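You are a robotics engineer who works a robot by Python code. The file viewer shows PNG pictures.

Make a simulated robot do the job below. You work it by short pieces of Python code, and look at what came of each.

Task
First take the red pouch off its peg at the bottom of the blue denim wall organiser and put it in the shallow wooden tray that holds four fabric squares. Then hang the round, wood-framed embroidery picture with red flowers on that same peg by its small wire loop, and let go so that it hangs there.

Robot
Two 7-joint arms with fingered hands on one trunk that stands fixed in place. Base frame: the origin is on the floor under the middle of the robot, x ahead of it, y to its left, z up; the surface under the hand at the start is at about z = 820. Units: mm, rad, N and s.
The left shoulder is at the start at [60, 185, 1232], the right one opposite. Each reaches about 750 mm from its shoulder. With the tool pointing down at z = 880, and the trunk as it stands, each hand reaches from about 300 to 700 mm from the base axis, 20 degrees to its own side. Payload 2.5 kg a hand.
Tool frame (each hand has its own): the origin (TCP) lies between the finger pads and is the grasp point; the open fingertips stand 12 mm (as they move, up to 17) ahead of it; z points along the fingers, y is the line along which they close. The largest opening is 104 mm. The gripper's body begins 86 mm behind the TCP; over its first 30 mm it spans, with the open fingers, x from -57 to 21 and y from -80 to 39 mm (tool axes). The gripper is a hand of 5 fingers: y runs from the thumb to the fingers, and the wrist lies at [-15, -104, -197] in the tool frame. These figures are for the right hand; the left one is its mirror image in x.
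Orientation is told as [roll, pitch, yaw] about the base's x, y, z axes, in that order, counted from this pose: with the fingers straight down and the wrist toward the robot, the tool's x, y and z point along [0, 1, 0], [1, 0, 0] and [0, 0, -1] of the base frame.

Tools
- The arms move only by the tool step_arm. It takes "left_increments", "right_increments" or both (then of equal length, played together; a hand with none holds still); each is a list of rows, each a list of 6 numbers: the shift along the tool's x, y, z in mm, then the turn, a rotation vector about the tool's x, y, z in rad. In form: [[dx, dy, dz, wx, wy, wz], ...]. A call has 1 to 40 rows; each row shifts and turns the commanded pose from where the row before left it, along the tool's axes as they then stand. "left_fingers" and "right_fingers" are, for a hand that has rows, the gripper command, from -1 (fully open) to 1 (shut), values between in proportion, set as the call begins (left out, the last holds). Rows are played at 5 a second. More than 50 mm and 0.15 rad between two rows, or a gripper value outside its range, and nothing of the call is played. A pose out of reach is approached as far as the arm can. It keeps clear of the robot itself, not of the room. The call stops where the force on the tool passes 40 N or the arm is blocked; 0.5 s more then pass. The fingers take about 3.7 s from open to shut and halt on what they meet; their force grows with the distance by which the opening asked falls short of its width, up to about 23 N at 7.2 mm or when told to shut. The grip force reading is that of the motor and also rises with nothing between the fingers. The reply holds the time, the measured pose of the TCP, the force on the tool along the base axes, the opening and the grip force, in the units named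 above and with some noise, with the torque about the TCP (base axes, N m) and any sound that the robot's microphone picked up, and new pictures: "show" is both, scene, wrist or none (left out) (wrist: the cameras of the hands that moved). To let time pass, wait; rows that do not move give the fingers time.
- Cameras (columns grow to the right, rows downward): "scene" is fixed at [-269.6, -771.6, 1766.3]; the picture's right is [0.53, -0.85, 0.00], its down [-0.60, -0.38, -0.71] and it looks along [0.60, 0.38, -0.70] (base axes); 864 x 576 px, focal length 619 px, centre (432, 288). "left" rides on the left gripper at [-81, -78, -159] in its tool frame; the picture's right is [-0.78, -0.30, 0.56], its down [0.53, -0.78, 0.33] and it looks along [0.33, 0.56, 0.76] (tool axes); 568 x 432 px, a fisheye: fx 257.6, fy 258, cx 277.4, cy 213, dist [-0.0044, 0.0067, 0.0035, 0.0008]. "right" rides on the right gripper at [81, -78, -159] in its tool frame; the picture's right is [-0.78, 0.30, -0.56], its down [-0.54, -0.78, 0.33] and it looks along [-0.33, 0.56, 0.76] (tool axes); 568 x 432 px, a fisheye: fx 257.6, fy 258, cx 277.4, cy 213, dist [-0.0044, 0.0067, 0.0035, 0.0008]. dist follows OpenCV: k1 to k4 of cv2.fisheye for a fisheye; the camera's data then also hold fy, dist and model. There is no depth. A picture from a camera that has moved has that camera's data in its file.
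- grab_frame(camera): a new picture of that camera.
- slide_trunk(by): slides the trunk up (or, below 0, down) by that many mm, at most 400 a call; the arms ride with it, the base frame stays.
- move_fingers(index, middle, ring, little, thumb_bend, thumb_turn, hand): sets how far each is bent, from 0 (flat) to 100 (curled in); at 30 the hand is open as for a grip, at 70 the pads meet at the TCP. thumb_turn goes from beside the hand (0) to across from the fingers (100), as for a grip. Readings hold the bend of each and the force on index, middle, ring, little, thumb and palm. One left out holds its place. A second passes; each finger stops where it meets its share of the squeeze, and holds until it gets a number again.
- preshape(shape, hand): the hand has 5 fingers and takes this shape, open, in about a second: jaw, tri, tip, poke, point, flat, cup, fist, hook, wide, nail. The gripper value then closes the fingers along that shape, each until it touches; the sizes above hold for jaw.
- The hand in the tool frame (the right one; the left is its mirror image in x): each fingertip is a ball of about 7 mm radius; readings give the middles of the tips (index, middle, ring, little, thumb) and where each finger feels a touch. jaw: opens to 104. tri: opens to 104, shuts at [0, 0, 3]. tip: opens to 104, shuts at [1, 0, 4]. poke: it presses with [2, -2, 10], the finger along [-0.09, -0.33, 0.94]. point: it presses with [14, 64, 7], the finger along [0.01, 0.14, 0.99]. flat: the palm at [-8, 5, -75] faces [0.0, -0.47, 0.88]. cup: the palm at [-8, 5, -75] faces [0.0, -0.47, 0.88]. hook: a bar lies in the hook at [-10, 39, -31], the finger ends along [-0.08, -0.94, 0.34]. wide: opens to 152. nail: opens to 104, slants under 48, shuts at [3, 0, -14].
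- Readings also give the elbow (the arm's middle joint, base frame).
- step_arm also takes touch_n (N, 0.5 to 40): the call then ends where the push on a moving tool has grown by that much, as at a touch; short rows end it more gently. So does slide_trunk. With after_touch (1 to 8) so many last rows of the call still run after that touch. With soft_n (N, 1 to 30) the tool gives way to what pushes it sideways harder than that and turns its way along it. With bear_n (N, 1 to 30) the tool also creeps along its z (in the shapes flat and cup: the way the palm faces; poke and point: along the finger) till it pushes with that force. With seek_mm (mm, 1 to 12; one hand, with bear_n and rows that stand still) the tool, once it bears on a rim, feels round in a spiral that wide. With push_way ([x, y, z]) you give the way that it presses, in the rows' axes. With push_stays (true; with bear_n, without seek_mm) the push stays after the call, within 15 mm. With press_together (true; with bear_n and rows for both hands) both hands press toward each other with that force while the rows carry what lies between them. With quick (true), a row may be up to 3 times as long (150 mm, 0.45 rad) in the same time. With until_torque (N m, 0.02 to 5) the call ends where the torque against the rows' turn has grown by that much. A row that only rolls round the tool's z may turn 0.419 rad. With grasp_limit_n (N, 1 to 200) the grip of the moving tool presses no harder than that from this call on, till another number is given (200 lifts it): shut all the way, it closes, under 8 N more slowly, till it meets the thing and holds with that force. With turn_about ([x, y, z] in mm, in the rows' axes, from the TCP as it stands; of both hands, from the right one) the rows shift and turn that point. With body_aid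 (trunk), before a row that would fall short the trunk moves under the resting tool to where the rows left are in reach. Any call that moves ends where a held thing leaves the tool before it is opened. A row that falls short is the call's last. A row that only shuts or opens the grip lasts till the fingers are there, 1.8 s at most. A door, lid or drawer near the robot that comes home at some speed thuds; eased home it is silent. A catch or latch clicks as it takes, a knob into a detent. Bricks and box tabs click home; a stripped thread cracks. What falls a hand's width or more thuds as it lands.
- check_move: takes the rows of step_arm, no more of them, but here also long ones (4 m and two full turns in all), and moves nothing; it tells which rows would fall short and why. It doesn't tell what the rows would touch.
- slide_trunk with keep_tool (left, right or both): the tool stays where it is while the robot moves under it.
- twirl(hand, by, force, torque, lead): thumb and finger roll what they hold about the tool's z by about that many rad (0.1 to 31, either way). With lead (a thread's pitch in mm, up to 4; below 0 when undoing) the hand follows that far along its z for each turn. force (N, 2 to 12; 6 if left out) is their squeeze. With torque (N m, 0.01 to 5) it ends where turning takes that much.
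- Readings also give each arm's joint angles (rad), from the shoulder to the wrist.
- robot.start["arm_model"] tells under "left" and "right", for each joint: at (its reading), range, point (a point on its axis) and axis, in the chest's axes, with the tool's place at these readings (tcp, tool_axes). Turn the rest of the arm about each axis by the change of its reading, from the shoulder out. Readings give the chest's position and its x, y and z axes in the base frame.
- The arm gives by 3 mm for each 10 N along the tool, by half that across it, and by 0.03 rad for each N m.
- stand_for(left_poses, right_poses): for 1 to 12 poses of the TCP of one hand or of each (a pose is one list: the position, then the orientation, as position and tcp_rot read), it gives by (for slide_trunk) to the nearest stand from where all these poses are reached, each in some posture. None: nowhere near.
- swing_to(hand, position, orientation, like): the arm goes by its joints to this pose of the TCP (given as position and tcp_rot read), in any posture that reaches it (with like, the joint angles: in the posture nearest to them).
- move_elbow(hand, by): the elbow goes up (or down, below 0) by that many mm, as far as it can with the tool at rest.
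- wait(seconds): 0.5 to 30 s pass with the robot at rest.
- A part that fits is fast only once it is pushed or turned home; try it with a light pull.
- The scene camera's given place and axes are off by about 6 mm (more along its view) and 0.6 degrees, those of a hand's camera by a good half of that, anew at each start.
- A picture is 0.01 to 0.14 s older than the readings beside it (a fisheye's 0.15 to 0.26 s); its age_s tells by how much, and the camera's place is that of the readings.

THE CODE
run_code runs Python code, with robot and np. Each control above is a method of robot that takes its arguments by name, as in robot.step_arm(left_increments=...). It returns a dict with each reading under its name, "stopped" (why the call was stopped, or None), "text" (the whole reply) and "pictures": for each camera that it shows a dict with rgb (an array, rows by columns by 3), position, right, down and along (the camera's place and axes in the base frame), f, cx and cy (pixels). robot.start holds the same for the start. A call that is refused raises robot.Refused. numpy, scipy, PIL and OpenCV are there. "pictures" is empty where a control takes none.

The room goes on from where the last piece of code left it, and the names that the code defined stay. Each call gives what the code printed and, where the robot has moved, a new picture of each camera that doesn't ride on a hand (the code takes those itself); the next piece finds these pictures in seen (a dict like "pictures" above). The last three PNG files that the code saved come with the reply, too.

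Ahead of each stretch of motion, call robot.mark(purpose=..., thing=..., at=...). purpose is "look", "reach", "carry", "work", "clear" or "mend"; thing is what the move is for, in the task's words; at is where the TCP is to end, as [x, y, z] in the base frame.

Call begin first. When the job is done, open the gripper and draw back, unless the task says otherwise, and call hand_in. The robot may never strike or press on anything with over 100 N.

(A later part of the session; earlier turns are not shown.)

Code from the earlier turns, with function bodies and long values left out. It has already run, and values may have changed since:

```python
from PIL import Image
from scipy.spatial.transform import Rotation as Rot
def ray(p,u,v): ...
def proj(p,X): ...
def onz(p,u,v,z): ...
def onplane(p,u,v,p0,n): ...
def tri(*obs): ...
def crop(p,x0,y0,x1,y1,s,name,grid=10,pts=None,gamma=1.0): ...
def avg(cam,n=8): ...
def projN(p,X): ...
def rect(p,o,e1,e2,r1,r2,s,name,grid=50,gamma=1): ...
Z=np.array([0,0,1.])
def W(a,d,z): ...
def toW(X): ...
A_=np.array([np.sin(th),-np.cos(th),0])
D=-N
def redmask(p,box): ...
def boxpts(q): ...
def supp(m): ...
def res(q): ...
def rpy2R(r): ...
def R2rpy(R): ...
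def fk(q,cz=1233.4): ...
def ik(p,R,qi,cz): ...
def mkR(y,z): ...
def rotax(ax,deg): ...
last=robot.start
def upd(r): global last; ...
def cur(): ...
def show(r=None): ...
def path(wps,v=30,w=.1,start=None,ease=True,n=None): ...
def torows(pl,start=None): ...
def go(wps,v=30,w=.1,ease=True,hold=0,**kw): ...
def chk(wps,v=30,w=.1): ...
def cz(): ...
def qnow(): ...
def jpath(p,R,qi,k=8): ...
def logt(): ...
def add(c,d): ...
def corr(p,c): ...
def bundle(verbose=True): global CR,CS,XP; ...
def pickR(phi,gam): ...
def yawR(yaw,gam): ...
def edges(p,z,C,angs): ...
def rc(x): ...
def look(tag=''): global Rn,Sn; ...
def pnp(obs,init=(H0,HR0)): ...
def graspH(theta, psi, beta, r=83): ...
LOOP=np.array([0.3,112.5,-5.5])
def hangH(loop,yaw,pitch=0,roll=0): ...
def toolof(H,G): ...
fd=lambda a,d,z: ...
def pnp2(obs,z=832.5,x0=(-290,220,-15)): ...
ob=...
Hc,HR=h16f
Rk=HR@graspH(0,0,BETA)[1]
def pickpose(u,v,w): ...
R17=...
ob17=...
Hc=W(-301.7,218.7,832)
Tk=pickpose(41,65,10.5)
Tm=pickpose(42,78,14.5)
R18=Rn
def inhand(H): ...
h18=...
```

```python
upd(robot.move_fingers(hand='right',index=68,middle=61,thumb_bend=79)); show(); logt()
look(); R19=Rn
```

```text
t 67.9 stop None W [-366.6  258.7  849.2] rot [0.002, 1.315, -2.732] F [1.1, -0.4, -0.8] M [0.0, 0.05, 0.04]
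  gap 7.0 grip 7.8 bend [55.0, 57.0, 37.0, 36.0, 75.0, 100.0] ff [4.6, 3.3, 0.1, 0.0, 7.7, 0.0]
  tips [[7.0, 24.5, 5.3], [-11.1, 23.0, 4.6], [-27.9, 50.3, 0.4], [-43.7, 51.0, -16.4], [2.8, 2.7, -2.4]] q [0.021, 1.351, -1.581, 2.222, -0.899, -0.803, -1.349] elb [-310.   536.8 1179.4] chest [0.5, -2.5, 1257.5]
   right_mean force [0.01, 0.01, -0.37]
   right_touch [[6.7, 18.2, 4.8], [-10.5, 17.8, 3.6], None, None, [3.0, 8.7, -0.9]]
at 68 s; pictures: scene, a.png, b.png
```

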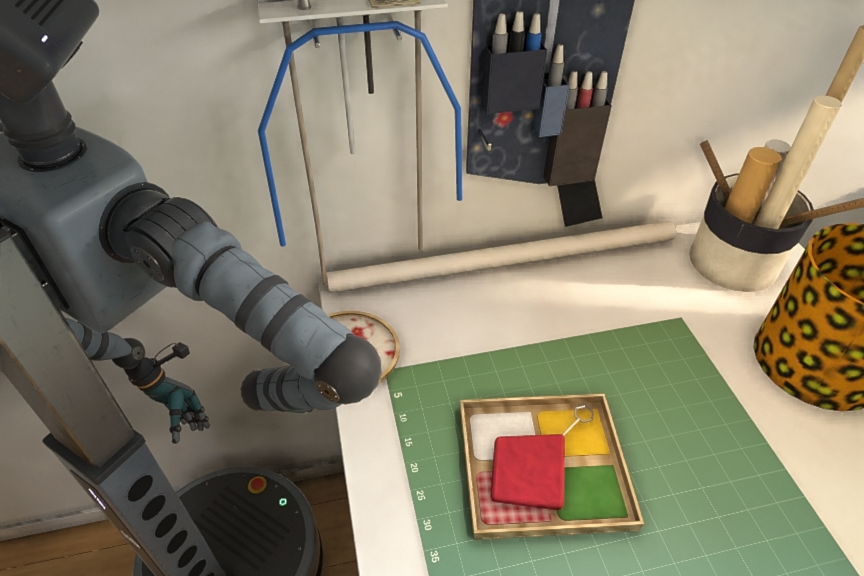

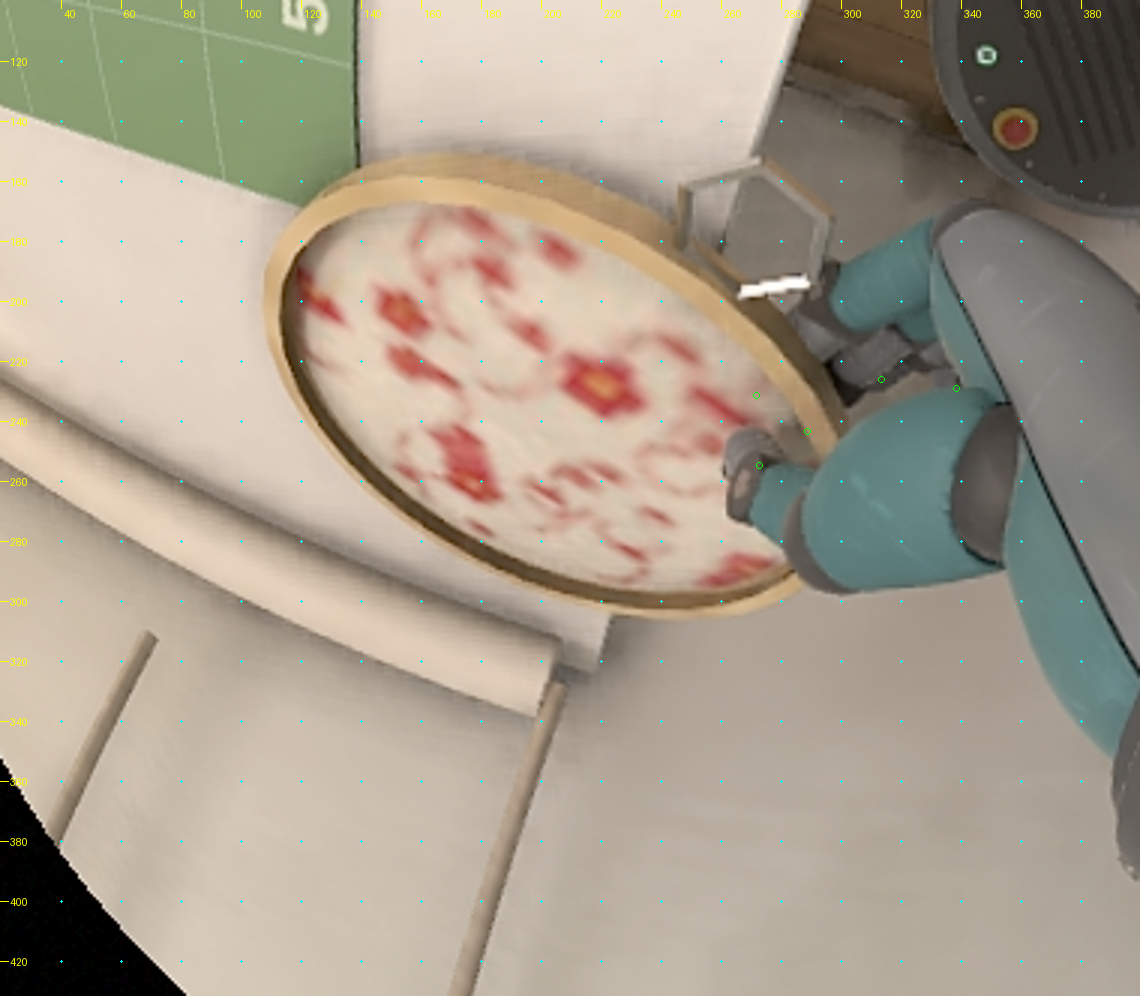

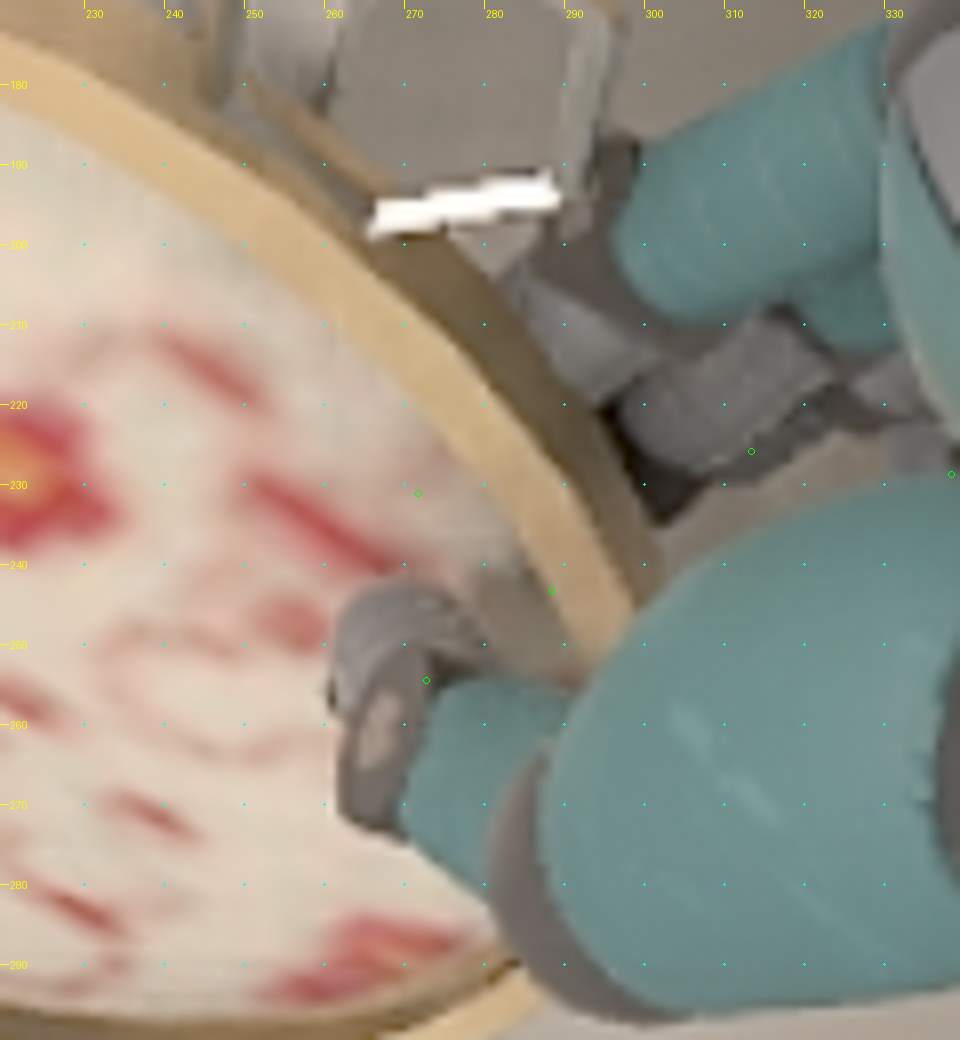

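```python
h19=pnp([(corr(R19,CR),{'f1':(220.3,228),'f2':(177.3,260.3),'f3':(153.3,203.3),'lTL':(295,173),'lTR':(272.3,152.7),'lR':(247.3,162),'lL':(289,193.5),'s2':(205.5,183.3),'s3':(179.5,276)})],init=(Hc,HR))
G=inhand(h19)
def Hpose(c,yaw,tilt): return W(*c),rotax(Z,-yaw)@HR@rotax([1,0,0],tilt)
Hend=hangH(W(66,128,1151),28,3)
keys=[Hpose((-296,218,872),6,14),Hpose((-250,226,912),35,36),Hpose((-170,230,955),85,60),Hpose((-50,205,1005),145,79),Hend]
wp=[toolof(h,G) for h in keys]
rim=np.array([[99.5*np.cos(a),99.5*np.sin(a),w] for a in np.radians(np.arange(0,360,6)) for w in(0,-11)])
HP=np.array(last['right_fingertips']+[[6,40,-33],[-43,52,-45],[6,25,-85],[-50,25,-85]])
def report(pl,G,step=1):
    q=qnow()
    for p_,R_ in pl[::step]:
        HRr=R_@G[1].T; c=p_-HRr@G[0]; X=np.array([toW(x) for x in c+rim@HRr.T]); F=np.array([toW(x) for x in p_+HP@R_.T])
        dt=np.hypot(np.maximum(0,-340-F[:,0]),np.maximum(0,F[:,2]-820)).min()
        q,e=ik(p_,R_,q,cz())
        print('c',toW(c),'zmin',X[:,2].min(),'dmin',X[:,1].min(),'fing-table',dt.round(),'wrist',toW(p_+R_@[-15,-104,-197]),q.round(1))
pl=path(wp,28,.125); report(pl,G,2)
print(len(pl),robot.check_move(right_increments=torows(pl))['text'])
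```

```text
centre [-298.9  216.2  834.4] u [-0.919 -0.392  0.05 ] v [-0.39   0.92   0.038] w [ 0.061 -0.015  0.998] rms 0.91
tcp in hoop [46.314 65.98   9.958] face normal in tool [ 0.052 -0.975 -0.217] beta 12.6 wrist in hoop [ 64.795 236.12  153.349]
 tips in hoop [[38.0, 65.9, -14.7], [56.2, 66.7, -14.0], [71.4, 77.1, -40.6], [86.9, 94.0, -38.5], [43.3, 68.8, 8.0]]
c [-298.8  216.3  836.1] zmin 818.5 dmin 116.9 fing-table 21.0 wrist [-441.3  404.2 1002.9] [ 0.   1.4 -1.6  2.2 -0.9 -0.8 -1.4]
c [-298.   216.9  848.9] zmin 826.8 dmin 117.7 fing-table 31.0 wrist [-442.4  390.9 1028.8] [ 0.1  1.4 -1.6  2.4 -0.7 -0.9 -1.5]
c [-296.2  217.9  870.1] zmin 836.9 dmin 120.4 fing-table 55.0 wrist [-442.9  361.8 1073.2] [-0.2  1.4 -1.2  2.5 -0.4 -1.  -1.8]
c [-287.3  220.9  887. ] zmin 842.2 dmin 125.1 fing-table 79.0 wrist [-435.2  321.4 1114. ] [-0.7  1.1 -0.4  2.5  0.2 -1.1 -2.3]
c [-267.   222.6  901.4] zmin 843.7 dmin 128.2 fing-table 93.0 wrist [-404.9  268.7 1151. ] [-0.2  0.8 -0.3  2.5  0.6 -1.8 -2.3]
c [-247.2  226.6  913.9] zmin 845.3 dmin 131.9 fing-table 110.0 wrist [-362.2  222.7 1178.9] [ 0.2  0.9 -0.5  2.5  0.9 -2.  -1.9]
c [-227.8  228.4  924.7] zmin 848.7 dmin 130.8 fing-table 130.0 wrist [-309.3  198.4 1200.2] [ 0.4  0.9 -0.5  2.3  1.2 -2.  -1.8]
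c [-206.2  228.4  934.9] zmin 852.3 dmin 129.0 fing-table 150.0 wrist [-248.4  180.3 1216.6] [ 0.6  0.9 -0.5  2.1  1.3 -2.  -1.7]
c [-184.6  228.6  945.8] zmin 857.6 dmin 128.6 fing-table 169.0 wrist [-184.1  171.4 1229. ] [ 0.7  0.9 -0.5  1.8  1.4 -2.  -1.6]
c [-164.3  229.7  957.6] zmin 865.3 dmin 131.7 fing-table 186.0 wrist [-124.2  178.3 1239.1] [ 0.9  0.8 -0.5  1.5  1.4 -2.  -1.6]
c [-140.4  228.1  967.8] zmin 872.9 dmin 137.3 fing-table 203.0 wrist [ -76.4  205.  1248.6] [ 0.9  0.8 -0.5  1.3  1.4 -2.  -1.6]
c [-113.8  224.7  978.5] zmin 881.5 dmin 145.9 fing-table 217.0 wrist [ -33.3  234.6 1255.8] [ 1.   0.8 -0.4  1.   1.4 -1.9 -1.6]
c [-85.2 218.2 990.1] zmin 891.4 dmin 155.7 fing-table 231.0 wrist [   3.6  263.7 1261.2] [ 1.2  0.8 -0.5  0.7  1.3 -1.9 -1.6]
c [ -55.3  207.4 1002.6] zmin 903.0 dmin 164.1 fing-table 244.0 wrist [  32.9  289.  1265.4] [ 1.5  0.7 -0.5  0.2  1.2 -1.7 -1.7]
c [ -21.3  190.7 1014. ] zmin 914.0 dmin 164.3 fing-table 257.0 wrist [  44.5  304.  1271.5] [ 1.5  0.7 -0.5  0.2  1.3 -1.6 -1.5]
c [  13.   169.3 1024.6] zmin 924.5 dmin 136.5 fing-table 269.0 wrist [  49.   305.5 1276.8] [ 1.5  0.7 -0.5  0.2  1.3 -1.4 -1.3]
c [  38.9  152.  1032.5] zmin 932.5 dmin 106.1 fing-table 277.0 wrist [  50.7  300.2 1280.2] [ 1.5  0.7 -0.6  0.2  1.3 -1.3 -1.2]
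c [  55.   141.4 1037.3] zmin 937.3 dmin 87.4 fing-table 282.0 wrist [  51.3  294.8 1282.1] [ 1.5  0.7 -0.6  0.2  1.3 -1.2 -1.1]
c [  60.4  137.9 1038.9] zmin 939.0 dmin 81.3 fing-table 284.0 wrist [  51.5  292.6 1282.8] [ 1.5  0.7 -0.6  0.2  1.3 -1.2 -1.1]
37 right hand would fall short: row 5, 6, 7, 8, 9, 10, 11, 12, 13, 14, 15, 16, 17, 18, 19, 20, 21, 22, 23, 24, 25, 26, 27, 28, 29, 30 (row 5: joint 4 at its end (1 is at the shoulder); short by 6.0 mm and 0.035 rad; no clear posture reaches the last pose from here; it does with the tool turned by [-0.209, -0.471, -0.052] rad about the base axes; with body_aid the robot looks for a place from which the rows are in reach)
right fingertips at the last pose, as now bent (base frame): [[635.0, -461.0, 1100.0], [640.0, -478.0, 1101.0], [670.0, -484.0, 1110.0], [674.0, -501.0, 1127.0], [616.0, -472.0, 1105.0]]
at 68 s; pictures: scene
```

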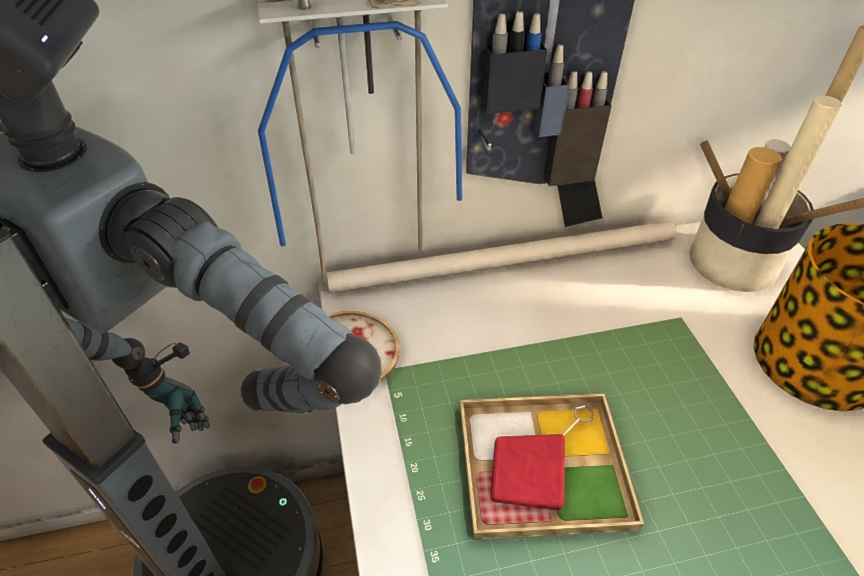

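```python
E1=hangH(W(42,190,1151),52,3); T1=toolof(E1,G)
qa=qnow(); qb,e=ik(*T1,np.array([0.9,1.0,-1.0,1.1,0.9,-0.8,0.]),cz()); print(qb,e)
off=cur()[0]-fk(qa,cz())[0]
JP=[]
for s_ in np.linspace(0,1,13):
    P_,R_,J=fk(qa+(qb-qa)*s_,cz()); R_=Rot.from_matrix(R_).as_matrix(); P_=P_+off*(1-s_)
    HRr=R_@G[1].T; c=P_-HRr@G[0]; X=np.array([toW(x) for x in c+rim@HRr.T])
    tq=HRr.T@np.cross(c-P_,[0,0,-.7]); JP.append((P_,R_))
    print(round(s_,2),'c',toW(c),'tcp',toW(P_),'zmin',X[:,2].min(),'dmin',X[:,1].min(),'up in hoop',HRr[2].round(2),'tq',tq.round(),'wrist',toW(J[5]))
```

```text
[ 1.075  1.239 -0.743  1.169  1.353 -1.021 -0.124] 0.0036637117236015143
0.0 c [-298.8  216.3  834.6] tcp [-366.6  258.7  849.2] zmin 817.7 dmin 116.9 up in hoop [0.05 0.04 1.  ] tq [ 46. -32.  -1.] wrist [-440.7  404.3 1000. ]
0.08 c [-216.1  237.3  824.1] tcp [-292.2  262.3  837.6] zmin 808.6 dmin 137.8 up in hoop [0.03 0.03 1.  ] tq [ 46. -32.  -0.] wrist [-401.6  385.   987.5]
0.17 c [-139.7  264.2  826.1] tcp [-219.8  269.3  838.2] zmin 810.6 dmin 164.4 up in hoop [0.05 0.   1.  ] tq [ 46. -32.  -2.] wrist [-359.5  364.6  983. ]
0.25 c [-74.6 295.3 836.7] tcp [-153.4  279.9  848.8] zmin 814.7 dmin 195.2 up in hoop [ 0.1  -0.04  0.99] tq [ 46. -31.  -6.] wrist [-315.9  344.4  987. ]
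0.33 c [-24.3 327.5 851.1] tcp [-96.2 292.8 866.2] zmin 818.6 dmin 228.0 up in hoop [ 0.21 -0.06  0.98] tq [ 46. -30. -12.] wrist [-272.   325.6  999.4]
0.42 c [ 10.3 356.1 865.1] tcp [-49.7 306.  887.3] zmin 819.8 dmin 258.8 up in hoop [ 0.35 -0.05  0.94] tq [ 44. -28. -18.] wrist [-229.2  309.5 1019.9]
0.5 c [ 30.6 375.9 876.3] tcp [-14.1 316.8 909.6] zmin 817.3 dmin 282.6 up in hoop [0.5  0.02 0.87] tq [ 40. -25. -22.] wrist [-188.7  297.3 1047.6]
0.58 c [ 39.5 382.2 884.8] tcp [ 11.5 322.3 932. ] zmin 812.5 dmin 294.4 up in hoop [0.62 0.16 0.77] tq [ 34. -20. -23.] wrist [-151.7  289.8 1081.2]
0.67 c [ 41.  371.8 893.5] tcp [ 29.1 320.1 955. ] zmin 809.7 dmin 289.5 up in hoop [0.69 0.35 0.64] tq [ 27. -16. -20.] wrist [-118.9  287.6 1119.4]
0.75 c [ 39.  344.  907.4] tcp [ 40.9 308.9 980.7] zmin 815.1 dmin 265.4 up in hoop [0.66 0.57 0.48] tq [ 18. -11. -12.] wrist [ -91.   291.1 1160.4]
0.83 c [ 36.3 301.3 932.8] tcp [  48.7  289.5 1012.2] zmin 835.2 dmin 223.0 up in hoop [0.53 0.78 0.33] tq [10. -7.  1.] wrist [ -68.4  300.4 1202.4]
0.92 c [ 34.4 249.4 975.4] tcp [  53.7  264.2 1052.9] zmin 875.5 dmin 168.5 up in hoop [0.3  0.94 0.18] tq [ 2. -4. 17.] wrist [ -51.   315.1 1243.8]
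1.0 c [  32.8  196.8 1038.9] tcp [  56.2  237.3 1105.4] zmin 939.0 dmin 111.6 up in hoop [0.   1.   0.05] tq [-5. -2. 32.] wrist [ -38.6  334.8 1283. ]
at 68 s; pictures: none, as the robot has not moved
```

```python
dzs=[0,62,72,72,72,72,72,72,70,62,45,22,0]; dds=[0,0,-3,-8,-16,-26,-34,-40,-40,-34,-22,-10,0]; das=[0,0,0,-4,-12,-18,-22,-24,-22,-18,-12,-5,0]
p,R=cur()
wl=[(p+Z*40+A_*6,R)]
wc=[(P_+Z*a+D*b+A_*c_,R_) for (P_,R_),a,b,c_ in list(zip(JP,dzs,dds,das))[1:]]
pl=path(wl+wc,30,.12); report(pl,G,3)
t=robot.check_move(right_increments=torows(pl))['text']; print(len(pl),t)
if t.startswith('every'):
    robot.mark(purpose='carry',thing='embroidery picture',at=[float(x) for x in toolof(hangH(W(3.4,58,1137),28,2),G)[0]])
    go(wl,v=11,grasp_limit_n=200)
    look(); R20=Rn
```

```text
c [-298.9  216.2  836.8] zmin 819.5 dmin 116.8 fing-table 21.0 wrist [-441.2  405.8 1002. ] [ 0.   1.4 -1.6  2.2 -0.9 -0.8 -1.3]
c [-295.6  216.2  867.6] zmin 850.4 dmin 116.8 fing-table 41.0 wrist [-437.9  405.8 1032.8] [ 0.   1.5 -1.6  2.4 -0.9 -0.8 -1.4]
c [-244.3  230.   882.9] zmin 866.9 dmin 130.6 fing-table 29.0 wrist [-417.4  393.2 1046.7] [ 0.1  1.5 -1.5  2.4 -0.7 -0.9 -1.3]
c [-149.1  257.9  896.5] zmin 881.2 dmin 158.2 fing-table 39.0 wrist [-365.9  366.1 1053.8] [ 0.2  1.5 -1.4  2.3 -0.4 -0.9 -1.2]
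c [-71.4 290.9 910.5] zmin 887.0 dmin 191.0 fing-table 55.0 wrist [-315.   333.8 1059.7] [ 0.3  1.5 -1.3  2.2 -0.1 -0.9 -1.2]
c [-24.8 318.5 927.9] zmin 890.9 dmin 219.6 fing-table 82.0 wrist [-271.5  301.7 1077.3] [ 0.4  1.4 -1.2  2.1  0.1 -1.  -1. ]
c [  1.7 336.9 942.7] zmin 890.5 dmin 241.4 fing-table 115.0 wrist [-229.5  274.5 1104.4] [ 0.5  1.4 -1.1  2.   0.3 -1.1 -0.9]
c [ 13.4 343.1 953.4] zmin 886.2 dmin 253.1 fing-table 148.0 wrist [-190.3  255.4 1138.5] [ 0.6  1.3 -0.9  1.9  0.5 -1.2 -0.8]
c [ 18.1 336.6 961.2] zmin 881.0 dmin 252.7 fing-table 175.0 wrist [-153.   248.1 1176.5] [ 0.7  1.3 -0.8  1.7  0.6 -1.2 -0.7]
c [ 20.3 317.8 967.3] zmin 877.3 dmin 238.5 fing-table 199.0 wrist [-118.5  253.8 1212.5] [ 0.8  1.2 -0.7  1.6  0.7 -1.3 -0.5]
c [ 23.1 289.  974.5] zmin 878.1 dmin 211.2 fing-table 219.0 wrist [ -87.9  272.  1240.7] [ 0.8  1.2 -0.6  1.5  0.8 -1.2 -0.4]
c [ 28.  251.  990.2] zmin 890.8 dmin 171.3 fing-table 241.0 wrist [ -61.4  297.8 1261. ] [ 0.9  1.2 -0.5  1.3  1.  -1.2 -0.3]
c [  31.1  218.2 1015.3] zmin 915.3 dmin 135.5 fing-table 264.0 wrist [ -45.5  320.6 1274.3] [ 0.9  1.1 -0.4  1.2  1.1 -1.2 -0.2]
c [  32.6  200.2 1034.8] zmin 934.9 dmin 115.4 fing-table 281.0 wrist [ -39.2  332.4 1281.5] [ 0.9  1.1 -0.4  1.2  1.2 -1.2 -0.2]
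Traceback (most recent call last):
  File "code41", line 7, in <module>
    t=robot.check_move(right_increments=torows(pl))['text']; print(len(pl),t)
      ~~~~~~~~~~~~~~~~^^^^^^^^^^^^^^^^^^^^^^^^^^^^^
Refused: the rows must be a list of 1 to 40 entries
at 68 s; pictures: none, as the robot has not moved
```

```python
pl=path(wl+wc,34,.135)
t=robot.check_move(right_increments=torows(pl))['text']; print(len(pl),t)
if t.startswith('every'):
    robot.mark(purpose='carry',thing='embroidery picture',at=[float(x) for x in toolof(hangH(W(3.4,58,1137),28,2),G)[0]])
    go(wl,v=11,grasp_limit_n=200)
    look(); R20=Rn
```

```text
38 every row is in reach
right fingertips at the last pose, as now bent (base frame): [[559.0, -492.0, 1101.0], [557.0, -510.0, 1102.0], [582.0, -527.0, 1110.0], [579.0, -544.0, 1128.0], [537.0, -494.0, 1105.0]]
5 rows
t 69.5 stop None W [-359.6  258.7  888.8] rot [-0.003, 1.313, -2.739] F [0.1, -0.3, 0.2] M [0.04, 0.05, -0.01]
  gap 7.5 grip 8.6 bend [55.0, 58.0, 37.0, 38.0, 75.0, 100.0] ff [5.8, 2.4, 0.1, 0.0, 7.4, 0.0]
  tips [[7.0, 24.5, 5.3], [-11.1, 22.7, 4.9], [-27.9, 50.3, 0.4], [-41.6, 49.2, -14.2], [4.1, 3.0, -1.9]] q [0.03, 1.487, -1.567, 2.381, -0.853, -0.803, -1.389] elb [-307.7  540.7 1212.7] chest [0.5, -2.6, 1257.5]
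   right_touch [[6.9, 19.0, 5.5], [-10.4, 16.9, 4.2], None, None, [2.8, 7.8, -1.1]]
   right joints allow a turn about the tool's z of [0.349, -2.269]
at 70 s; pictures: scene, a.png, b.png
```

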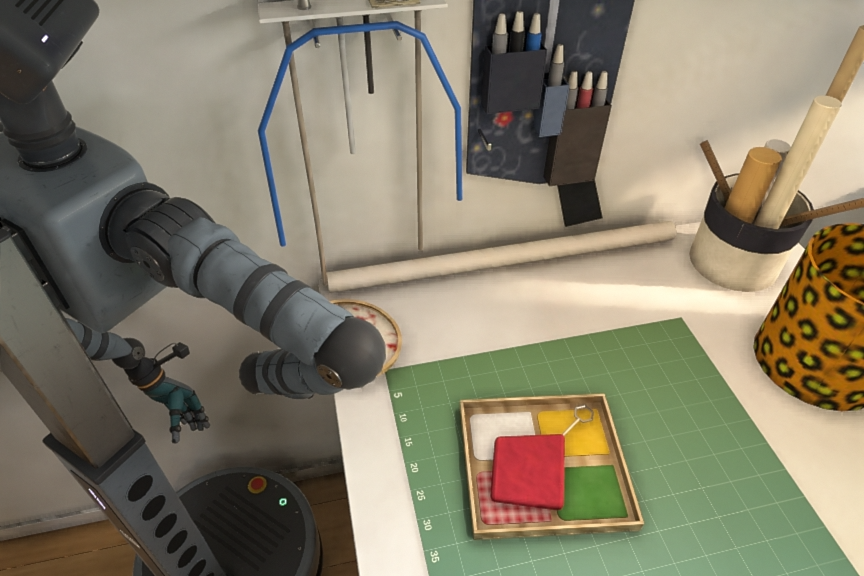

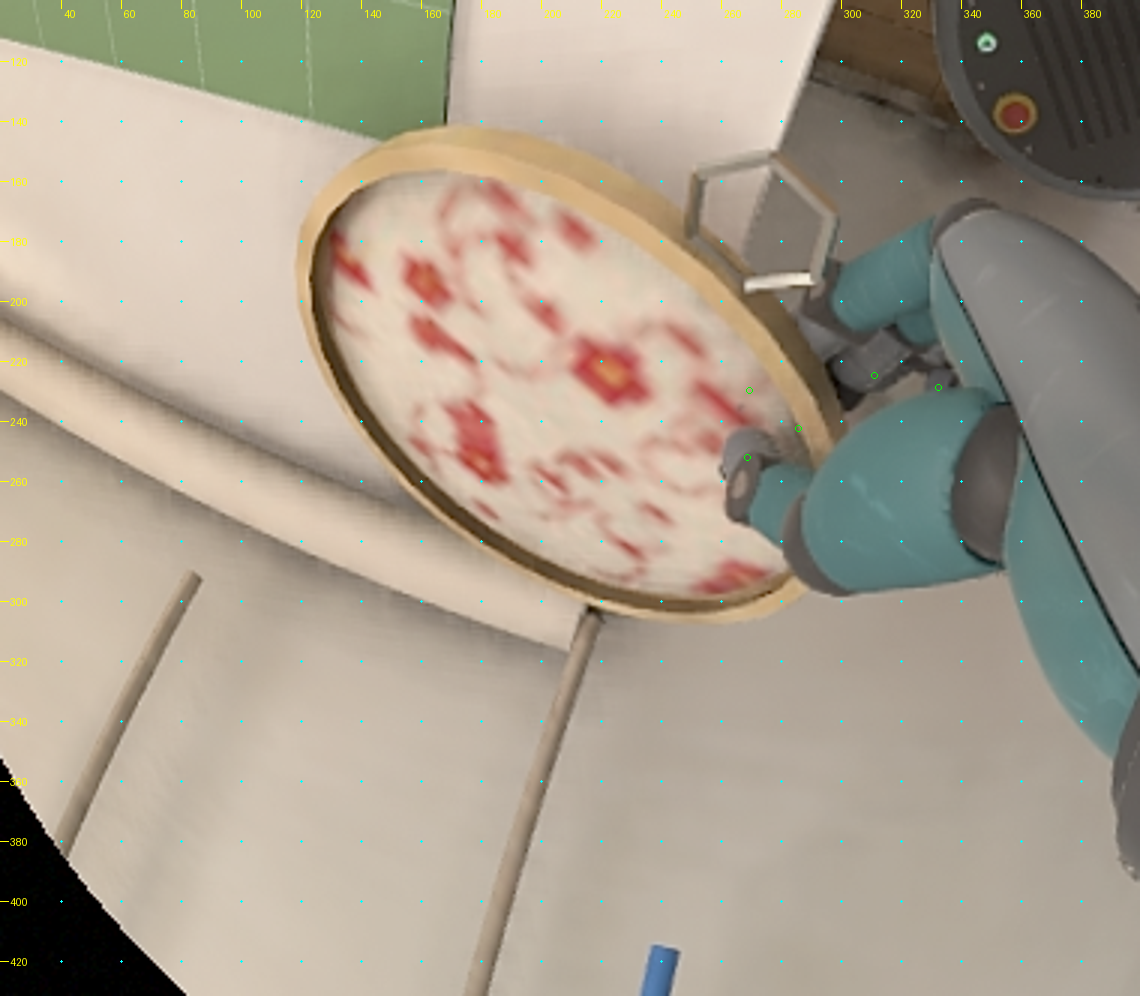

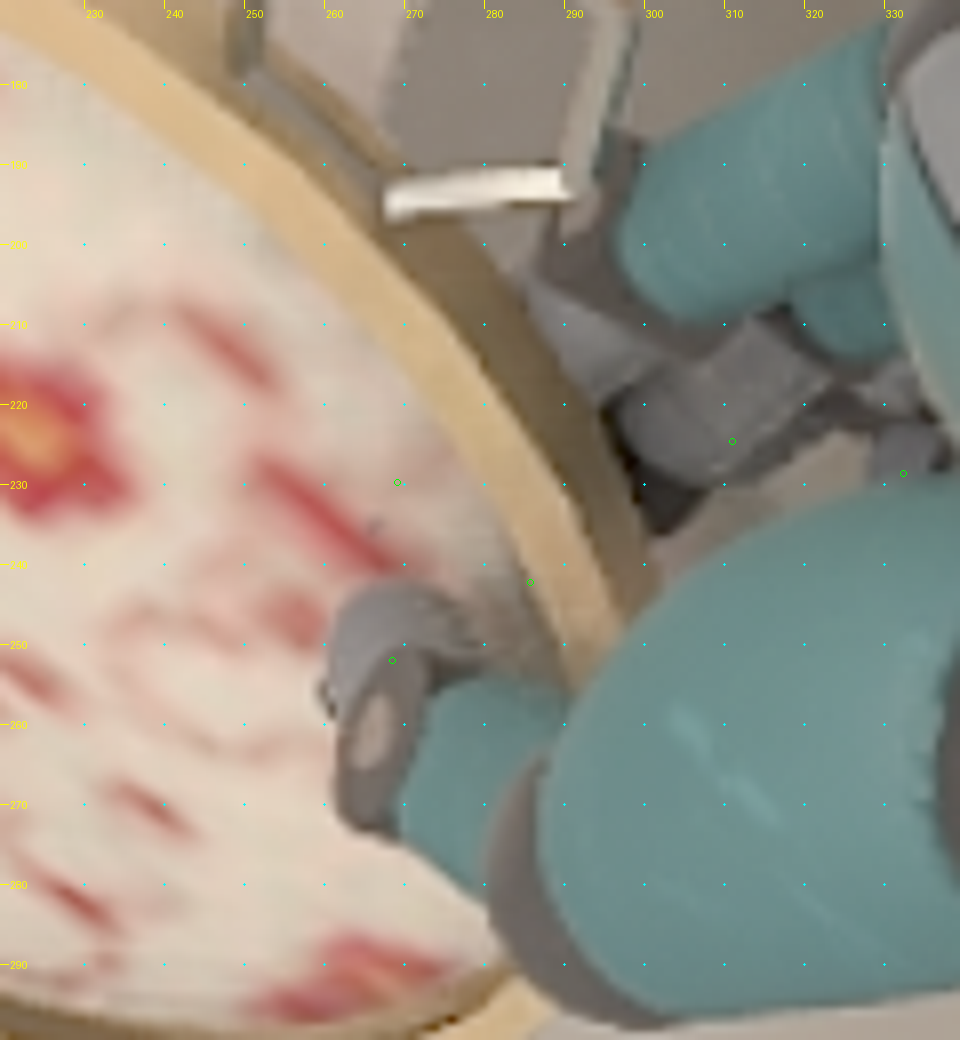

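```python
def Hnow(G):
    p,R=cur(); HRr=R@G[1].T; return p-HRr@G[0],HRr
h20=pnp([(corr(R20,CR),{'f1':(223,223.7),'f2':(180.7,254.3),'f3':(162,193.7),'lTL':(297,172),'lTR':(276.7,151),'lR':(251,158),'lL':(290.5,192.5),'s2':(211.3,176.3),'s3':(181.5,269.7)})],init=Hnow(G))
G20=inhand(h20)
pl=path(wc,30,.12); report(pl,G20,5)
if len(pl)<=40:
    go(wc,30,.12)
    look(); R21=Rn; S21=Sn
    crop(S21,420,60,600,300,4,'c.png',grid=20)
```

```text
centre [-294.1  217.4  867.6] u [-0.898 -0.404  0.174] v [-0.397  0.915  0.072] w [0.188 0.005 0.982] rms 0.71
tcp in hoop [45.828 65.301  8.72 ] face normal in tool [ 0.176 -0.966 -0.187] beta 11.0 wrist in hoop [ 79.856 240.021 143.497]
 tips in hoop [[34.6, 64.4, -14.7], [52.7, 65.0, -16.1], [64.3, 75.0, -44.9], [78.1, 89.6, -43.5], [41.3, 67.6, 6.9]]
c [-292.1  217.9  867.9] zmin 838.5 dmin 118.4 fing-table 46.0 wrist [-433.4  405.1 1039.9] [ 0.   1.5 -1.6  2.4 -0.9 -0.8 -1.4]
c [-222.6  236.5  879.1] zmin 851.5 dmin 136.7 fing-table 30.0 wrist [-404.5  387.5 1048.5] [ 0.1  1.5 -1.5  2.4 -0.6 -0.9 -1.3]
c [-87.  282.9 901. ] zmin 868.5 dmin 183.2 fing-table 51.0 wrist [-325.   340.8 1057.7] [ 0.3  1.5 -1.3  2.2 -0.2 -0.9 -1.2]
c [-12.2 323.8 929.2] zmin 875.5 dmin 229.5 fing-table 96.0 wrist [-253.4  288.7 1087.8] [ 0.5  1.4 -1.1  2.1  0.2 -1.1 -1. ]
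c [ 14.8 337.9 949.7] zmin 872.9 dmin 253.7 fing-table 150.0 wrist [-188.   254.6 1140.8] [ 0.6  1.3 -0.9  1.9  0.5 -1.2 -0.8]
c [ 22.8 319.2 963.4] zmin 870.7 dmin 241.4 fing-table 192.0 wrist [-128.4  250.9 1202.2] [ 0.8  1.2 -0.8  1.6  0.7 -1.3 -0.6]
c [ 29.3 272.7 978.3] zmin 879.0 dmin 191.0 fing-table 226.0 wrist [ -78.8  279.8 1248.3] [ 0.8  1.2 -0.6  1.4  0.9 -1.2 -0.4]
c [  36.8  214.9 1016.2] zmin 916.3 dmin 126.2 fing-table 264.0 wrist [ -45.6  320.5 1274.3] [ 0.9  1.1 -0.4  1.2  1.1 -1.2 -0.2]
c [  38.8  193.9 1040.1] zmin 940.4 dmin 102.8 fing-table 284.0 wrist [ -38.2  334.5 1282.8] [ 0.9  1.1 -0.4  1.2  1.2 -1.2 -0.2]
at 70 s; pictures: none, as the robot has not moved
```

```python
go(wc,32,.128)
look(); R21=Rn; S21=Sn
crop(S21,420,60,600,300,4,'c.png',grid=20)
```

```text
38 rows
t 77.9 stop None W [  56.7  237.3 1103.9] rot [-0.023, -0.163, -0.064] F [-0.1, -0.1, -0.4] M [-0.04, 0.01, 0.01]
  gap 7.6 grip 8.2 bend [55.0, 57.0, 37.0, 36.0, 75.0, 100.0] ff [5.1, 3.0, 0.1, 0.0, 8.0, 0.0]
  tips [[7.0, 24.5, 5.3], [-11.1, 22.7, 4.9], [-27.9, 50.3, 0.4], [-43.0, 51.3, -16.4], [3.4, 3.1, -2.0]] q [0.902, 1.145, -0.403, 1.189, 1.187, -1.141, -0.15] elb [-252.2  449.9 1197.6] chest [2.3, -3.1, 1257.5]
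   right_touch [[7.1, 18.3, 5.4], [-10.0, 16.8, 4.1], None, None, [1.7, 8.1, -1.1]]
   right joints allow a turn about the tool's z of [1.92, -0.524]
at 78 s; pictures: scene, a.png, b.png, c.png
```

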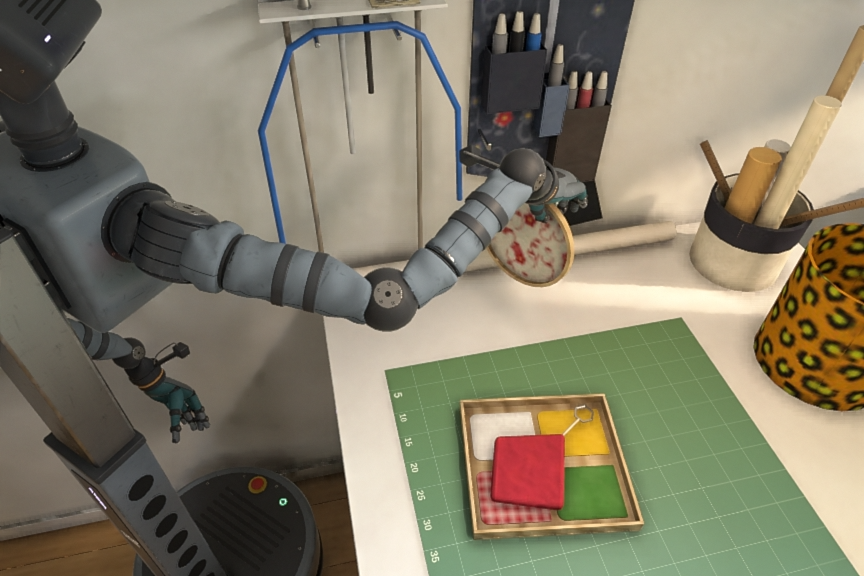

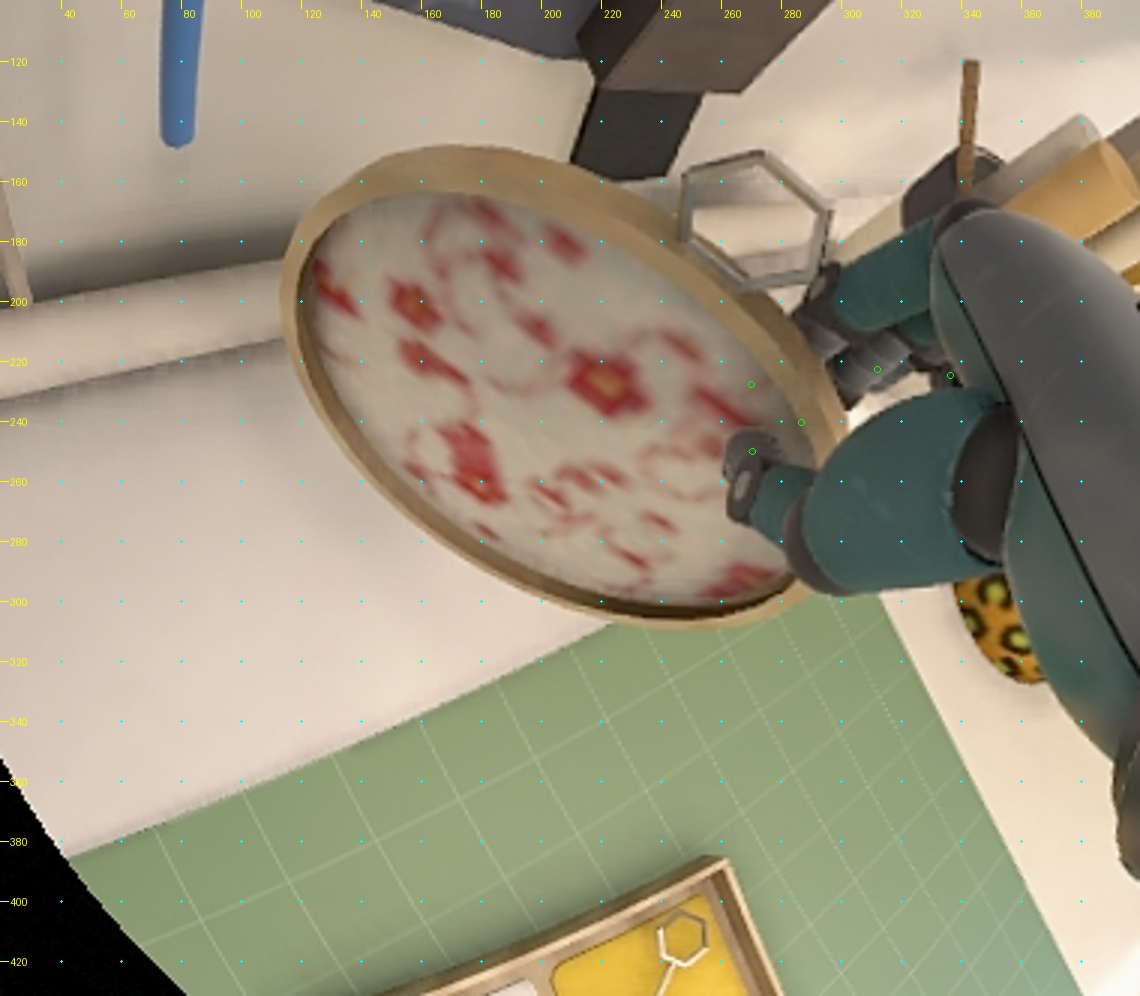

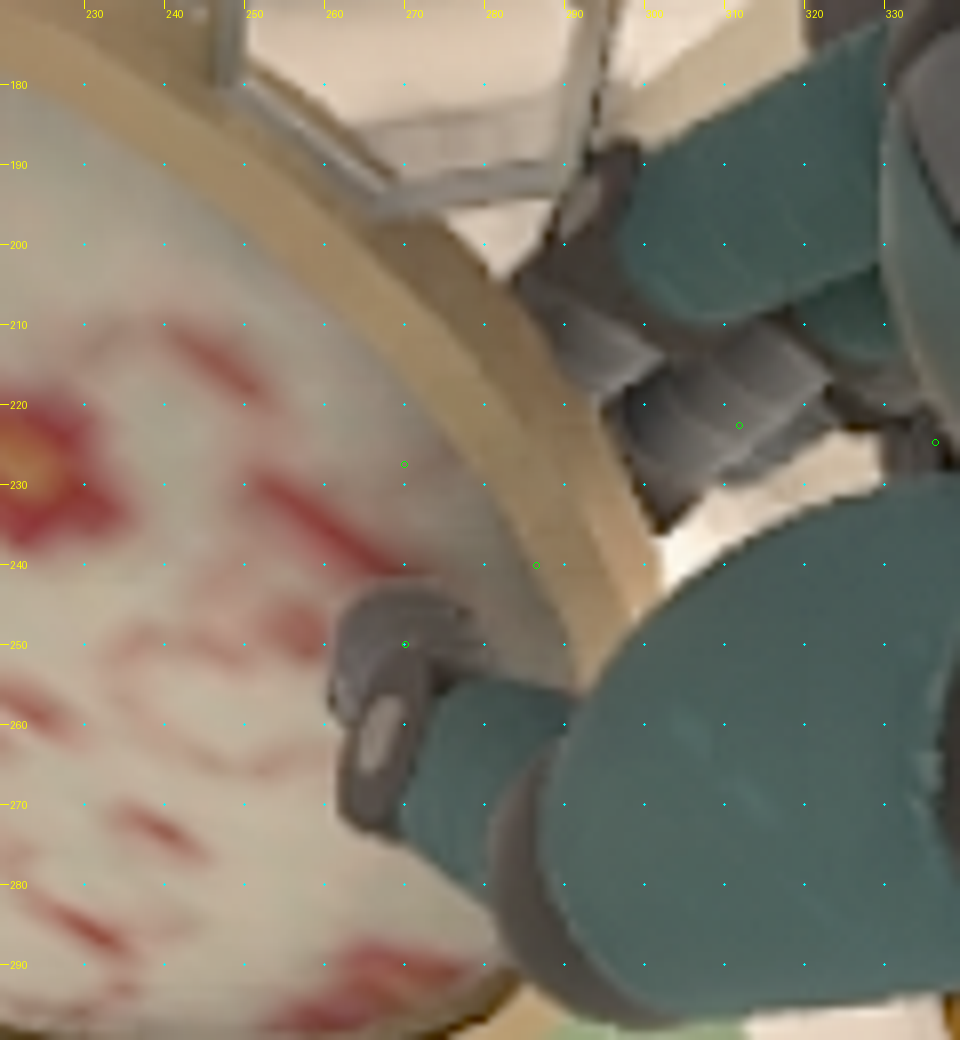

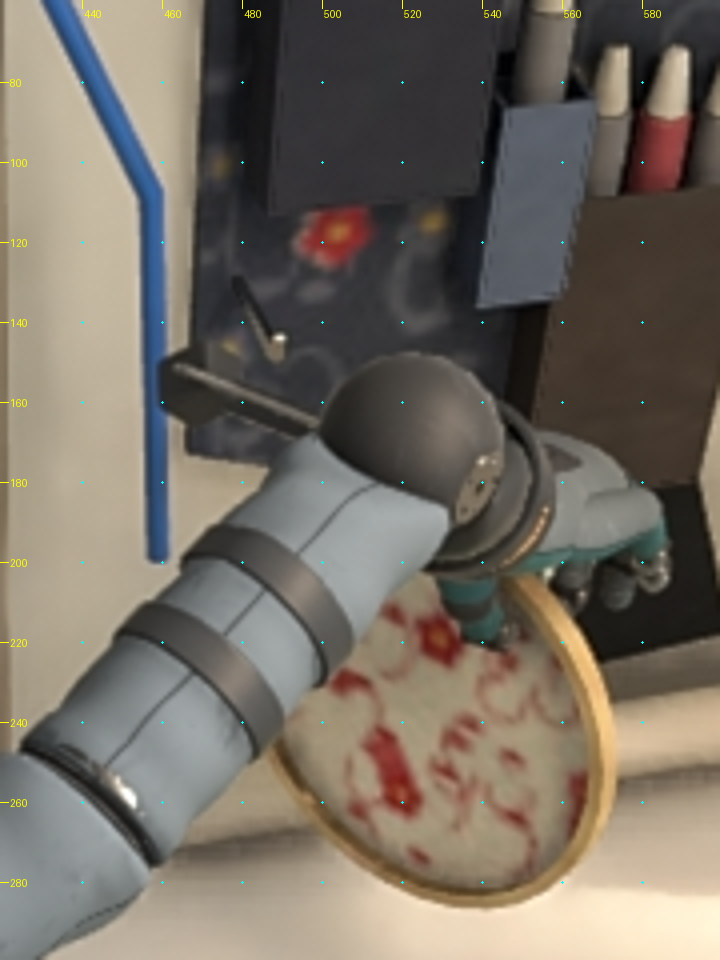

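```python
def refresh(n=6):
    global last
    rs=[robot.grab_frame(camera='right') for _ in range(n)]
    if 'right_position' in rs[0]:
        last=dict(last); last['right_position']=np.mean([r['right_position'] for r in rs],0); last['right_tcp_rot']=np.mean([r['right_tcp_rot'] for r in rs],0)
        print('sd',np.std([r['right_position'] for r in rs],0))
    p,R=cur(); print('cam in tool',[ (R.T@(r['pictures']['right']['position']-p)).round(1).tolist() for r in rs[:3]],toW(p))
refresh()
o_r=(corr(R21,CR),{'f1':(221.3,227.7),'f2':(179.3,261),'f3':(157.7,201.7),'lTL':(294.7,170.7),'lTR':(272.3,150.7),'lR':(247.7,158.7),'lL':(290,192),'s2':(208,180.7),'s3':(181.3,276.7)})
o_s=(corr(S21,CS),{'f1':(529.3,219),'f2':(519.8,258),'s3':(524.3,273.7)})
pnp([o_r],init=Hnow(G)); h21=pnp([o_r,o_s],init=Hnow(G)); G=inhand(h21)
print('loop',toW(h21[0]+h21[1]@LOOP))
for k in('blue end','peg tip','peg bend','brown BL','blk BL'): print(k,proj(o_r[0],XP[k]))
tube=np.array([W(-52-8*s_,82,1051+194*s_) for s_ in np.linspace(0,1,40)])
def clear(pl,G):
    for p_,R_ in pl:
        HRr=R_@G[1].T; c=p_-HRr@G[0]; X=np.array([toW(x) for x in c+rim@HRr.T]); L=(tube-c)@HRr
        dt=np.hypot(np.maximum(0,np.hypot(L[:,0],L[:,1])-99.5),np.maximum(0,abs(L[:,2]+5.5)-5.5)).min()-5.5
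        print('loop',toW(c+HRr@LOOP),'wall',X[:,1].min(),'tube',dt.round(1),'cam-tube',np.linalg.norm(tube-(p_+R_@[81,-78,-159]),axis=1).min().round(),'wrist',toW(p_+R_@[-15,-104,-197]))
we=[toolof(hangH(W(*l),y,3),G) for l,y in[((38,135,1151),48),((23,104,1151),39),((5,88,1151),31)]]
clear(path(we,14,.06),G)
chk(we+[toolof(hangH(W(3.4,60,1151),29,3),G),toolof(hangH(W(3.4,58,1137),24,2),G)],v=14,w=.06)
Image.fromarray(R21['rgb']).resize((1136,864),Image.LANCZOS).save('a.png')
```

```text
cam in tool [[80.8, -78.8, -158.2], [80.8, -78.8, -158.2], [80.8, -78.8, -158.2]] [  56.7  237.3 1103.9]
centre [  35.1  200.5 1037.1] u [0.561 0.828 0.023] v [ 0.038 -0.054  0.998] w [-0.827  0.559  0.061] rms 0.74
centre [  35.2  200.5 1037.1] u [0.561 0.828 0.024] v [ 0.038 -0.055  0.998] w [-0.827  0.559  0.062] rms 0.67
tcp in hoop [44.146 65.507  6.955] face normal in tool [ 0.121 -0.967 -0.225] beta 13.1 wrist in hoop [ 75.619 234.042 149.978]
 tips in hoop [[34.2, 65.8, -17.1], [52.3, 65.9, -17.4], [65.8, 76.7, -45.2], [81.0, 93.4, -44.2], [40.4, 68.1, 4.8]]
loop [  44.2  191.5 1149. ]
blue end [ 79.496 145.051]
peg tip [168.973  41.108]
peg bend [163.201  52.144]
brown BL [219.546 127.845]
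blk BL [207.199 162.149]
loop [  43.9  188.7 1149.1] wall 109.3 tube 40.7 cam-tube 158.0 wrist [ -36.8  332.  1281.7]
loop [  43.1  180.5 1149.4] wall 101.8 tube 33.9 cam-tube 153.0 wrist [ -34.7  325.8 1281.6]
loop [  41.8  168.  1150. ] wall 90.5 tube 24.3 cam-tube 144.0 wrist [ -31.5  316.2 1281.4]
loop [  40.4  155.3 1150.4] wall 79.1 tube 16.7 cam-tube 136.0 wrist [ -28.   306.5 1281.2]
loop [  38.9  142.9 1150.8] wall 68.1 tube 13.7 cam-tube 127.0 wrist [ -24.6  296.8 1280.8]
loop [  36.8  130.7 1151. ] wall 58.2 tube 15.2 cam-tube 120.0 wrist [ -20.2  287.5 1280.5]
loop [  31.8  118.5 1151. ] wall 50.0 tube 15.0 cam-tube 114.0 wrist [ -16.2  278.3 1280.5]
loop [  25.4  107.4 1151. ] wall 43.2 tube 14.3 cam-tube 109.0 wrist [ -13.3  269.7 1280.5]
loop [  18.9   99.  1151. ] wall 39.2 tube 12.8 cam-tube 107.0 wrist [ -10.4  263.3 1280.5]
loop [  11.7   92.3 1151. ] wall 37.1 tube 10.5 cam-tube 106.0 wrist [  -8.4  258.  1280.5]
loop [   6.7   89.  1151. ] wall 36.7 tube 8.7 cam-tube 106.0 wrist [  -7.4  255.2 1280.5]
loop [   5.   88. 1151.] wall 36.8 tube 7.9 cam-tube 106.0 wrist [  -7.1  254.4 1280.5]
16 every row is in reach
right fingertips at the last pose, as now bent (base frame): [[644.0, -360.0, 1089.0], [650.0, -376.0, 1090.0], [682.0, -378.0, 1099.0], [687.0, -393.0, 1116.0], [626.0, -373.0, 1093.0]]
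at 78 s; pictures: scene, a.png
```

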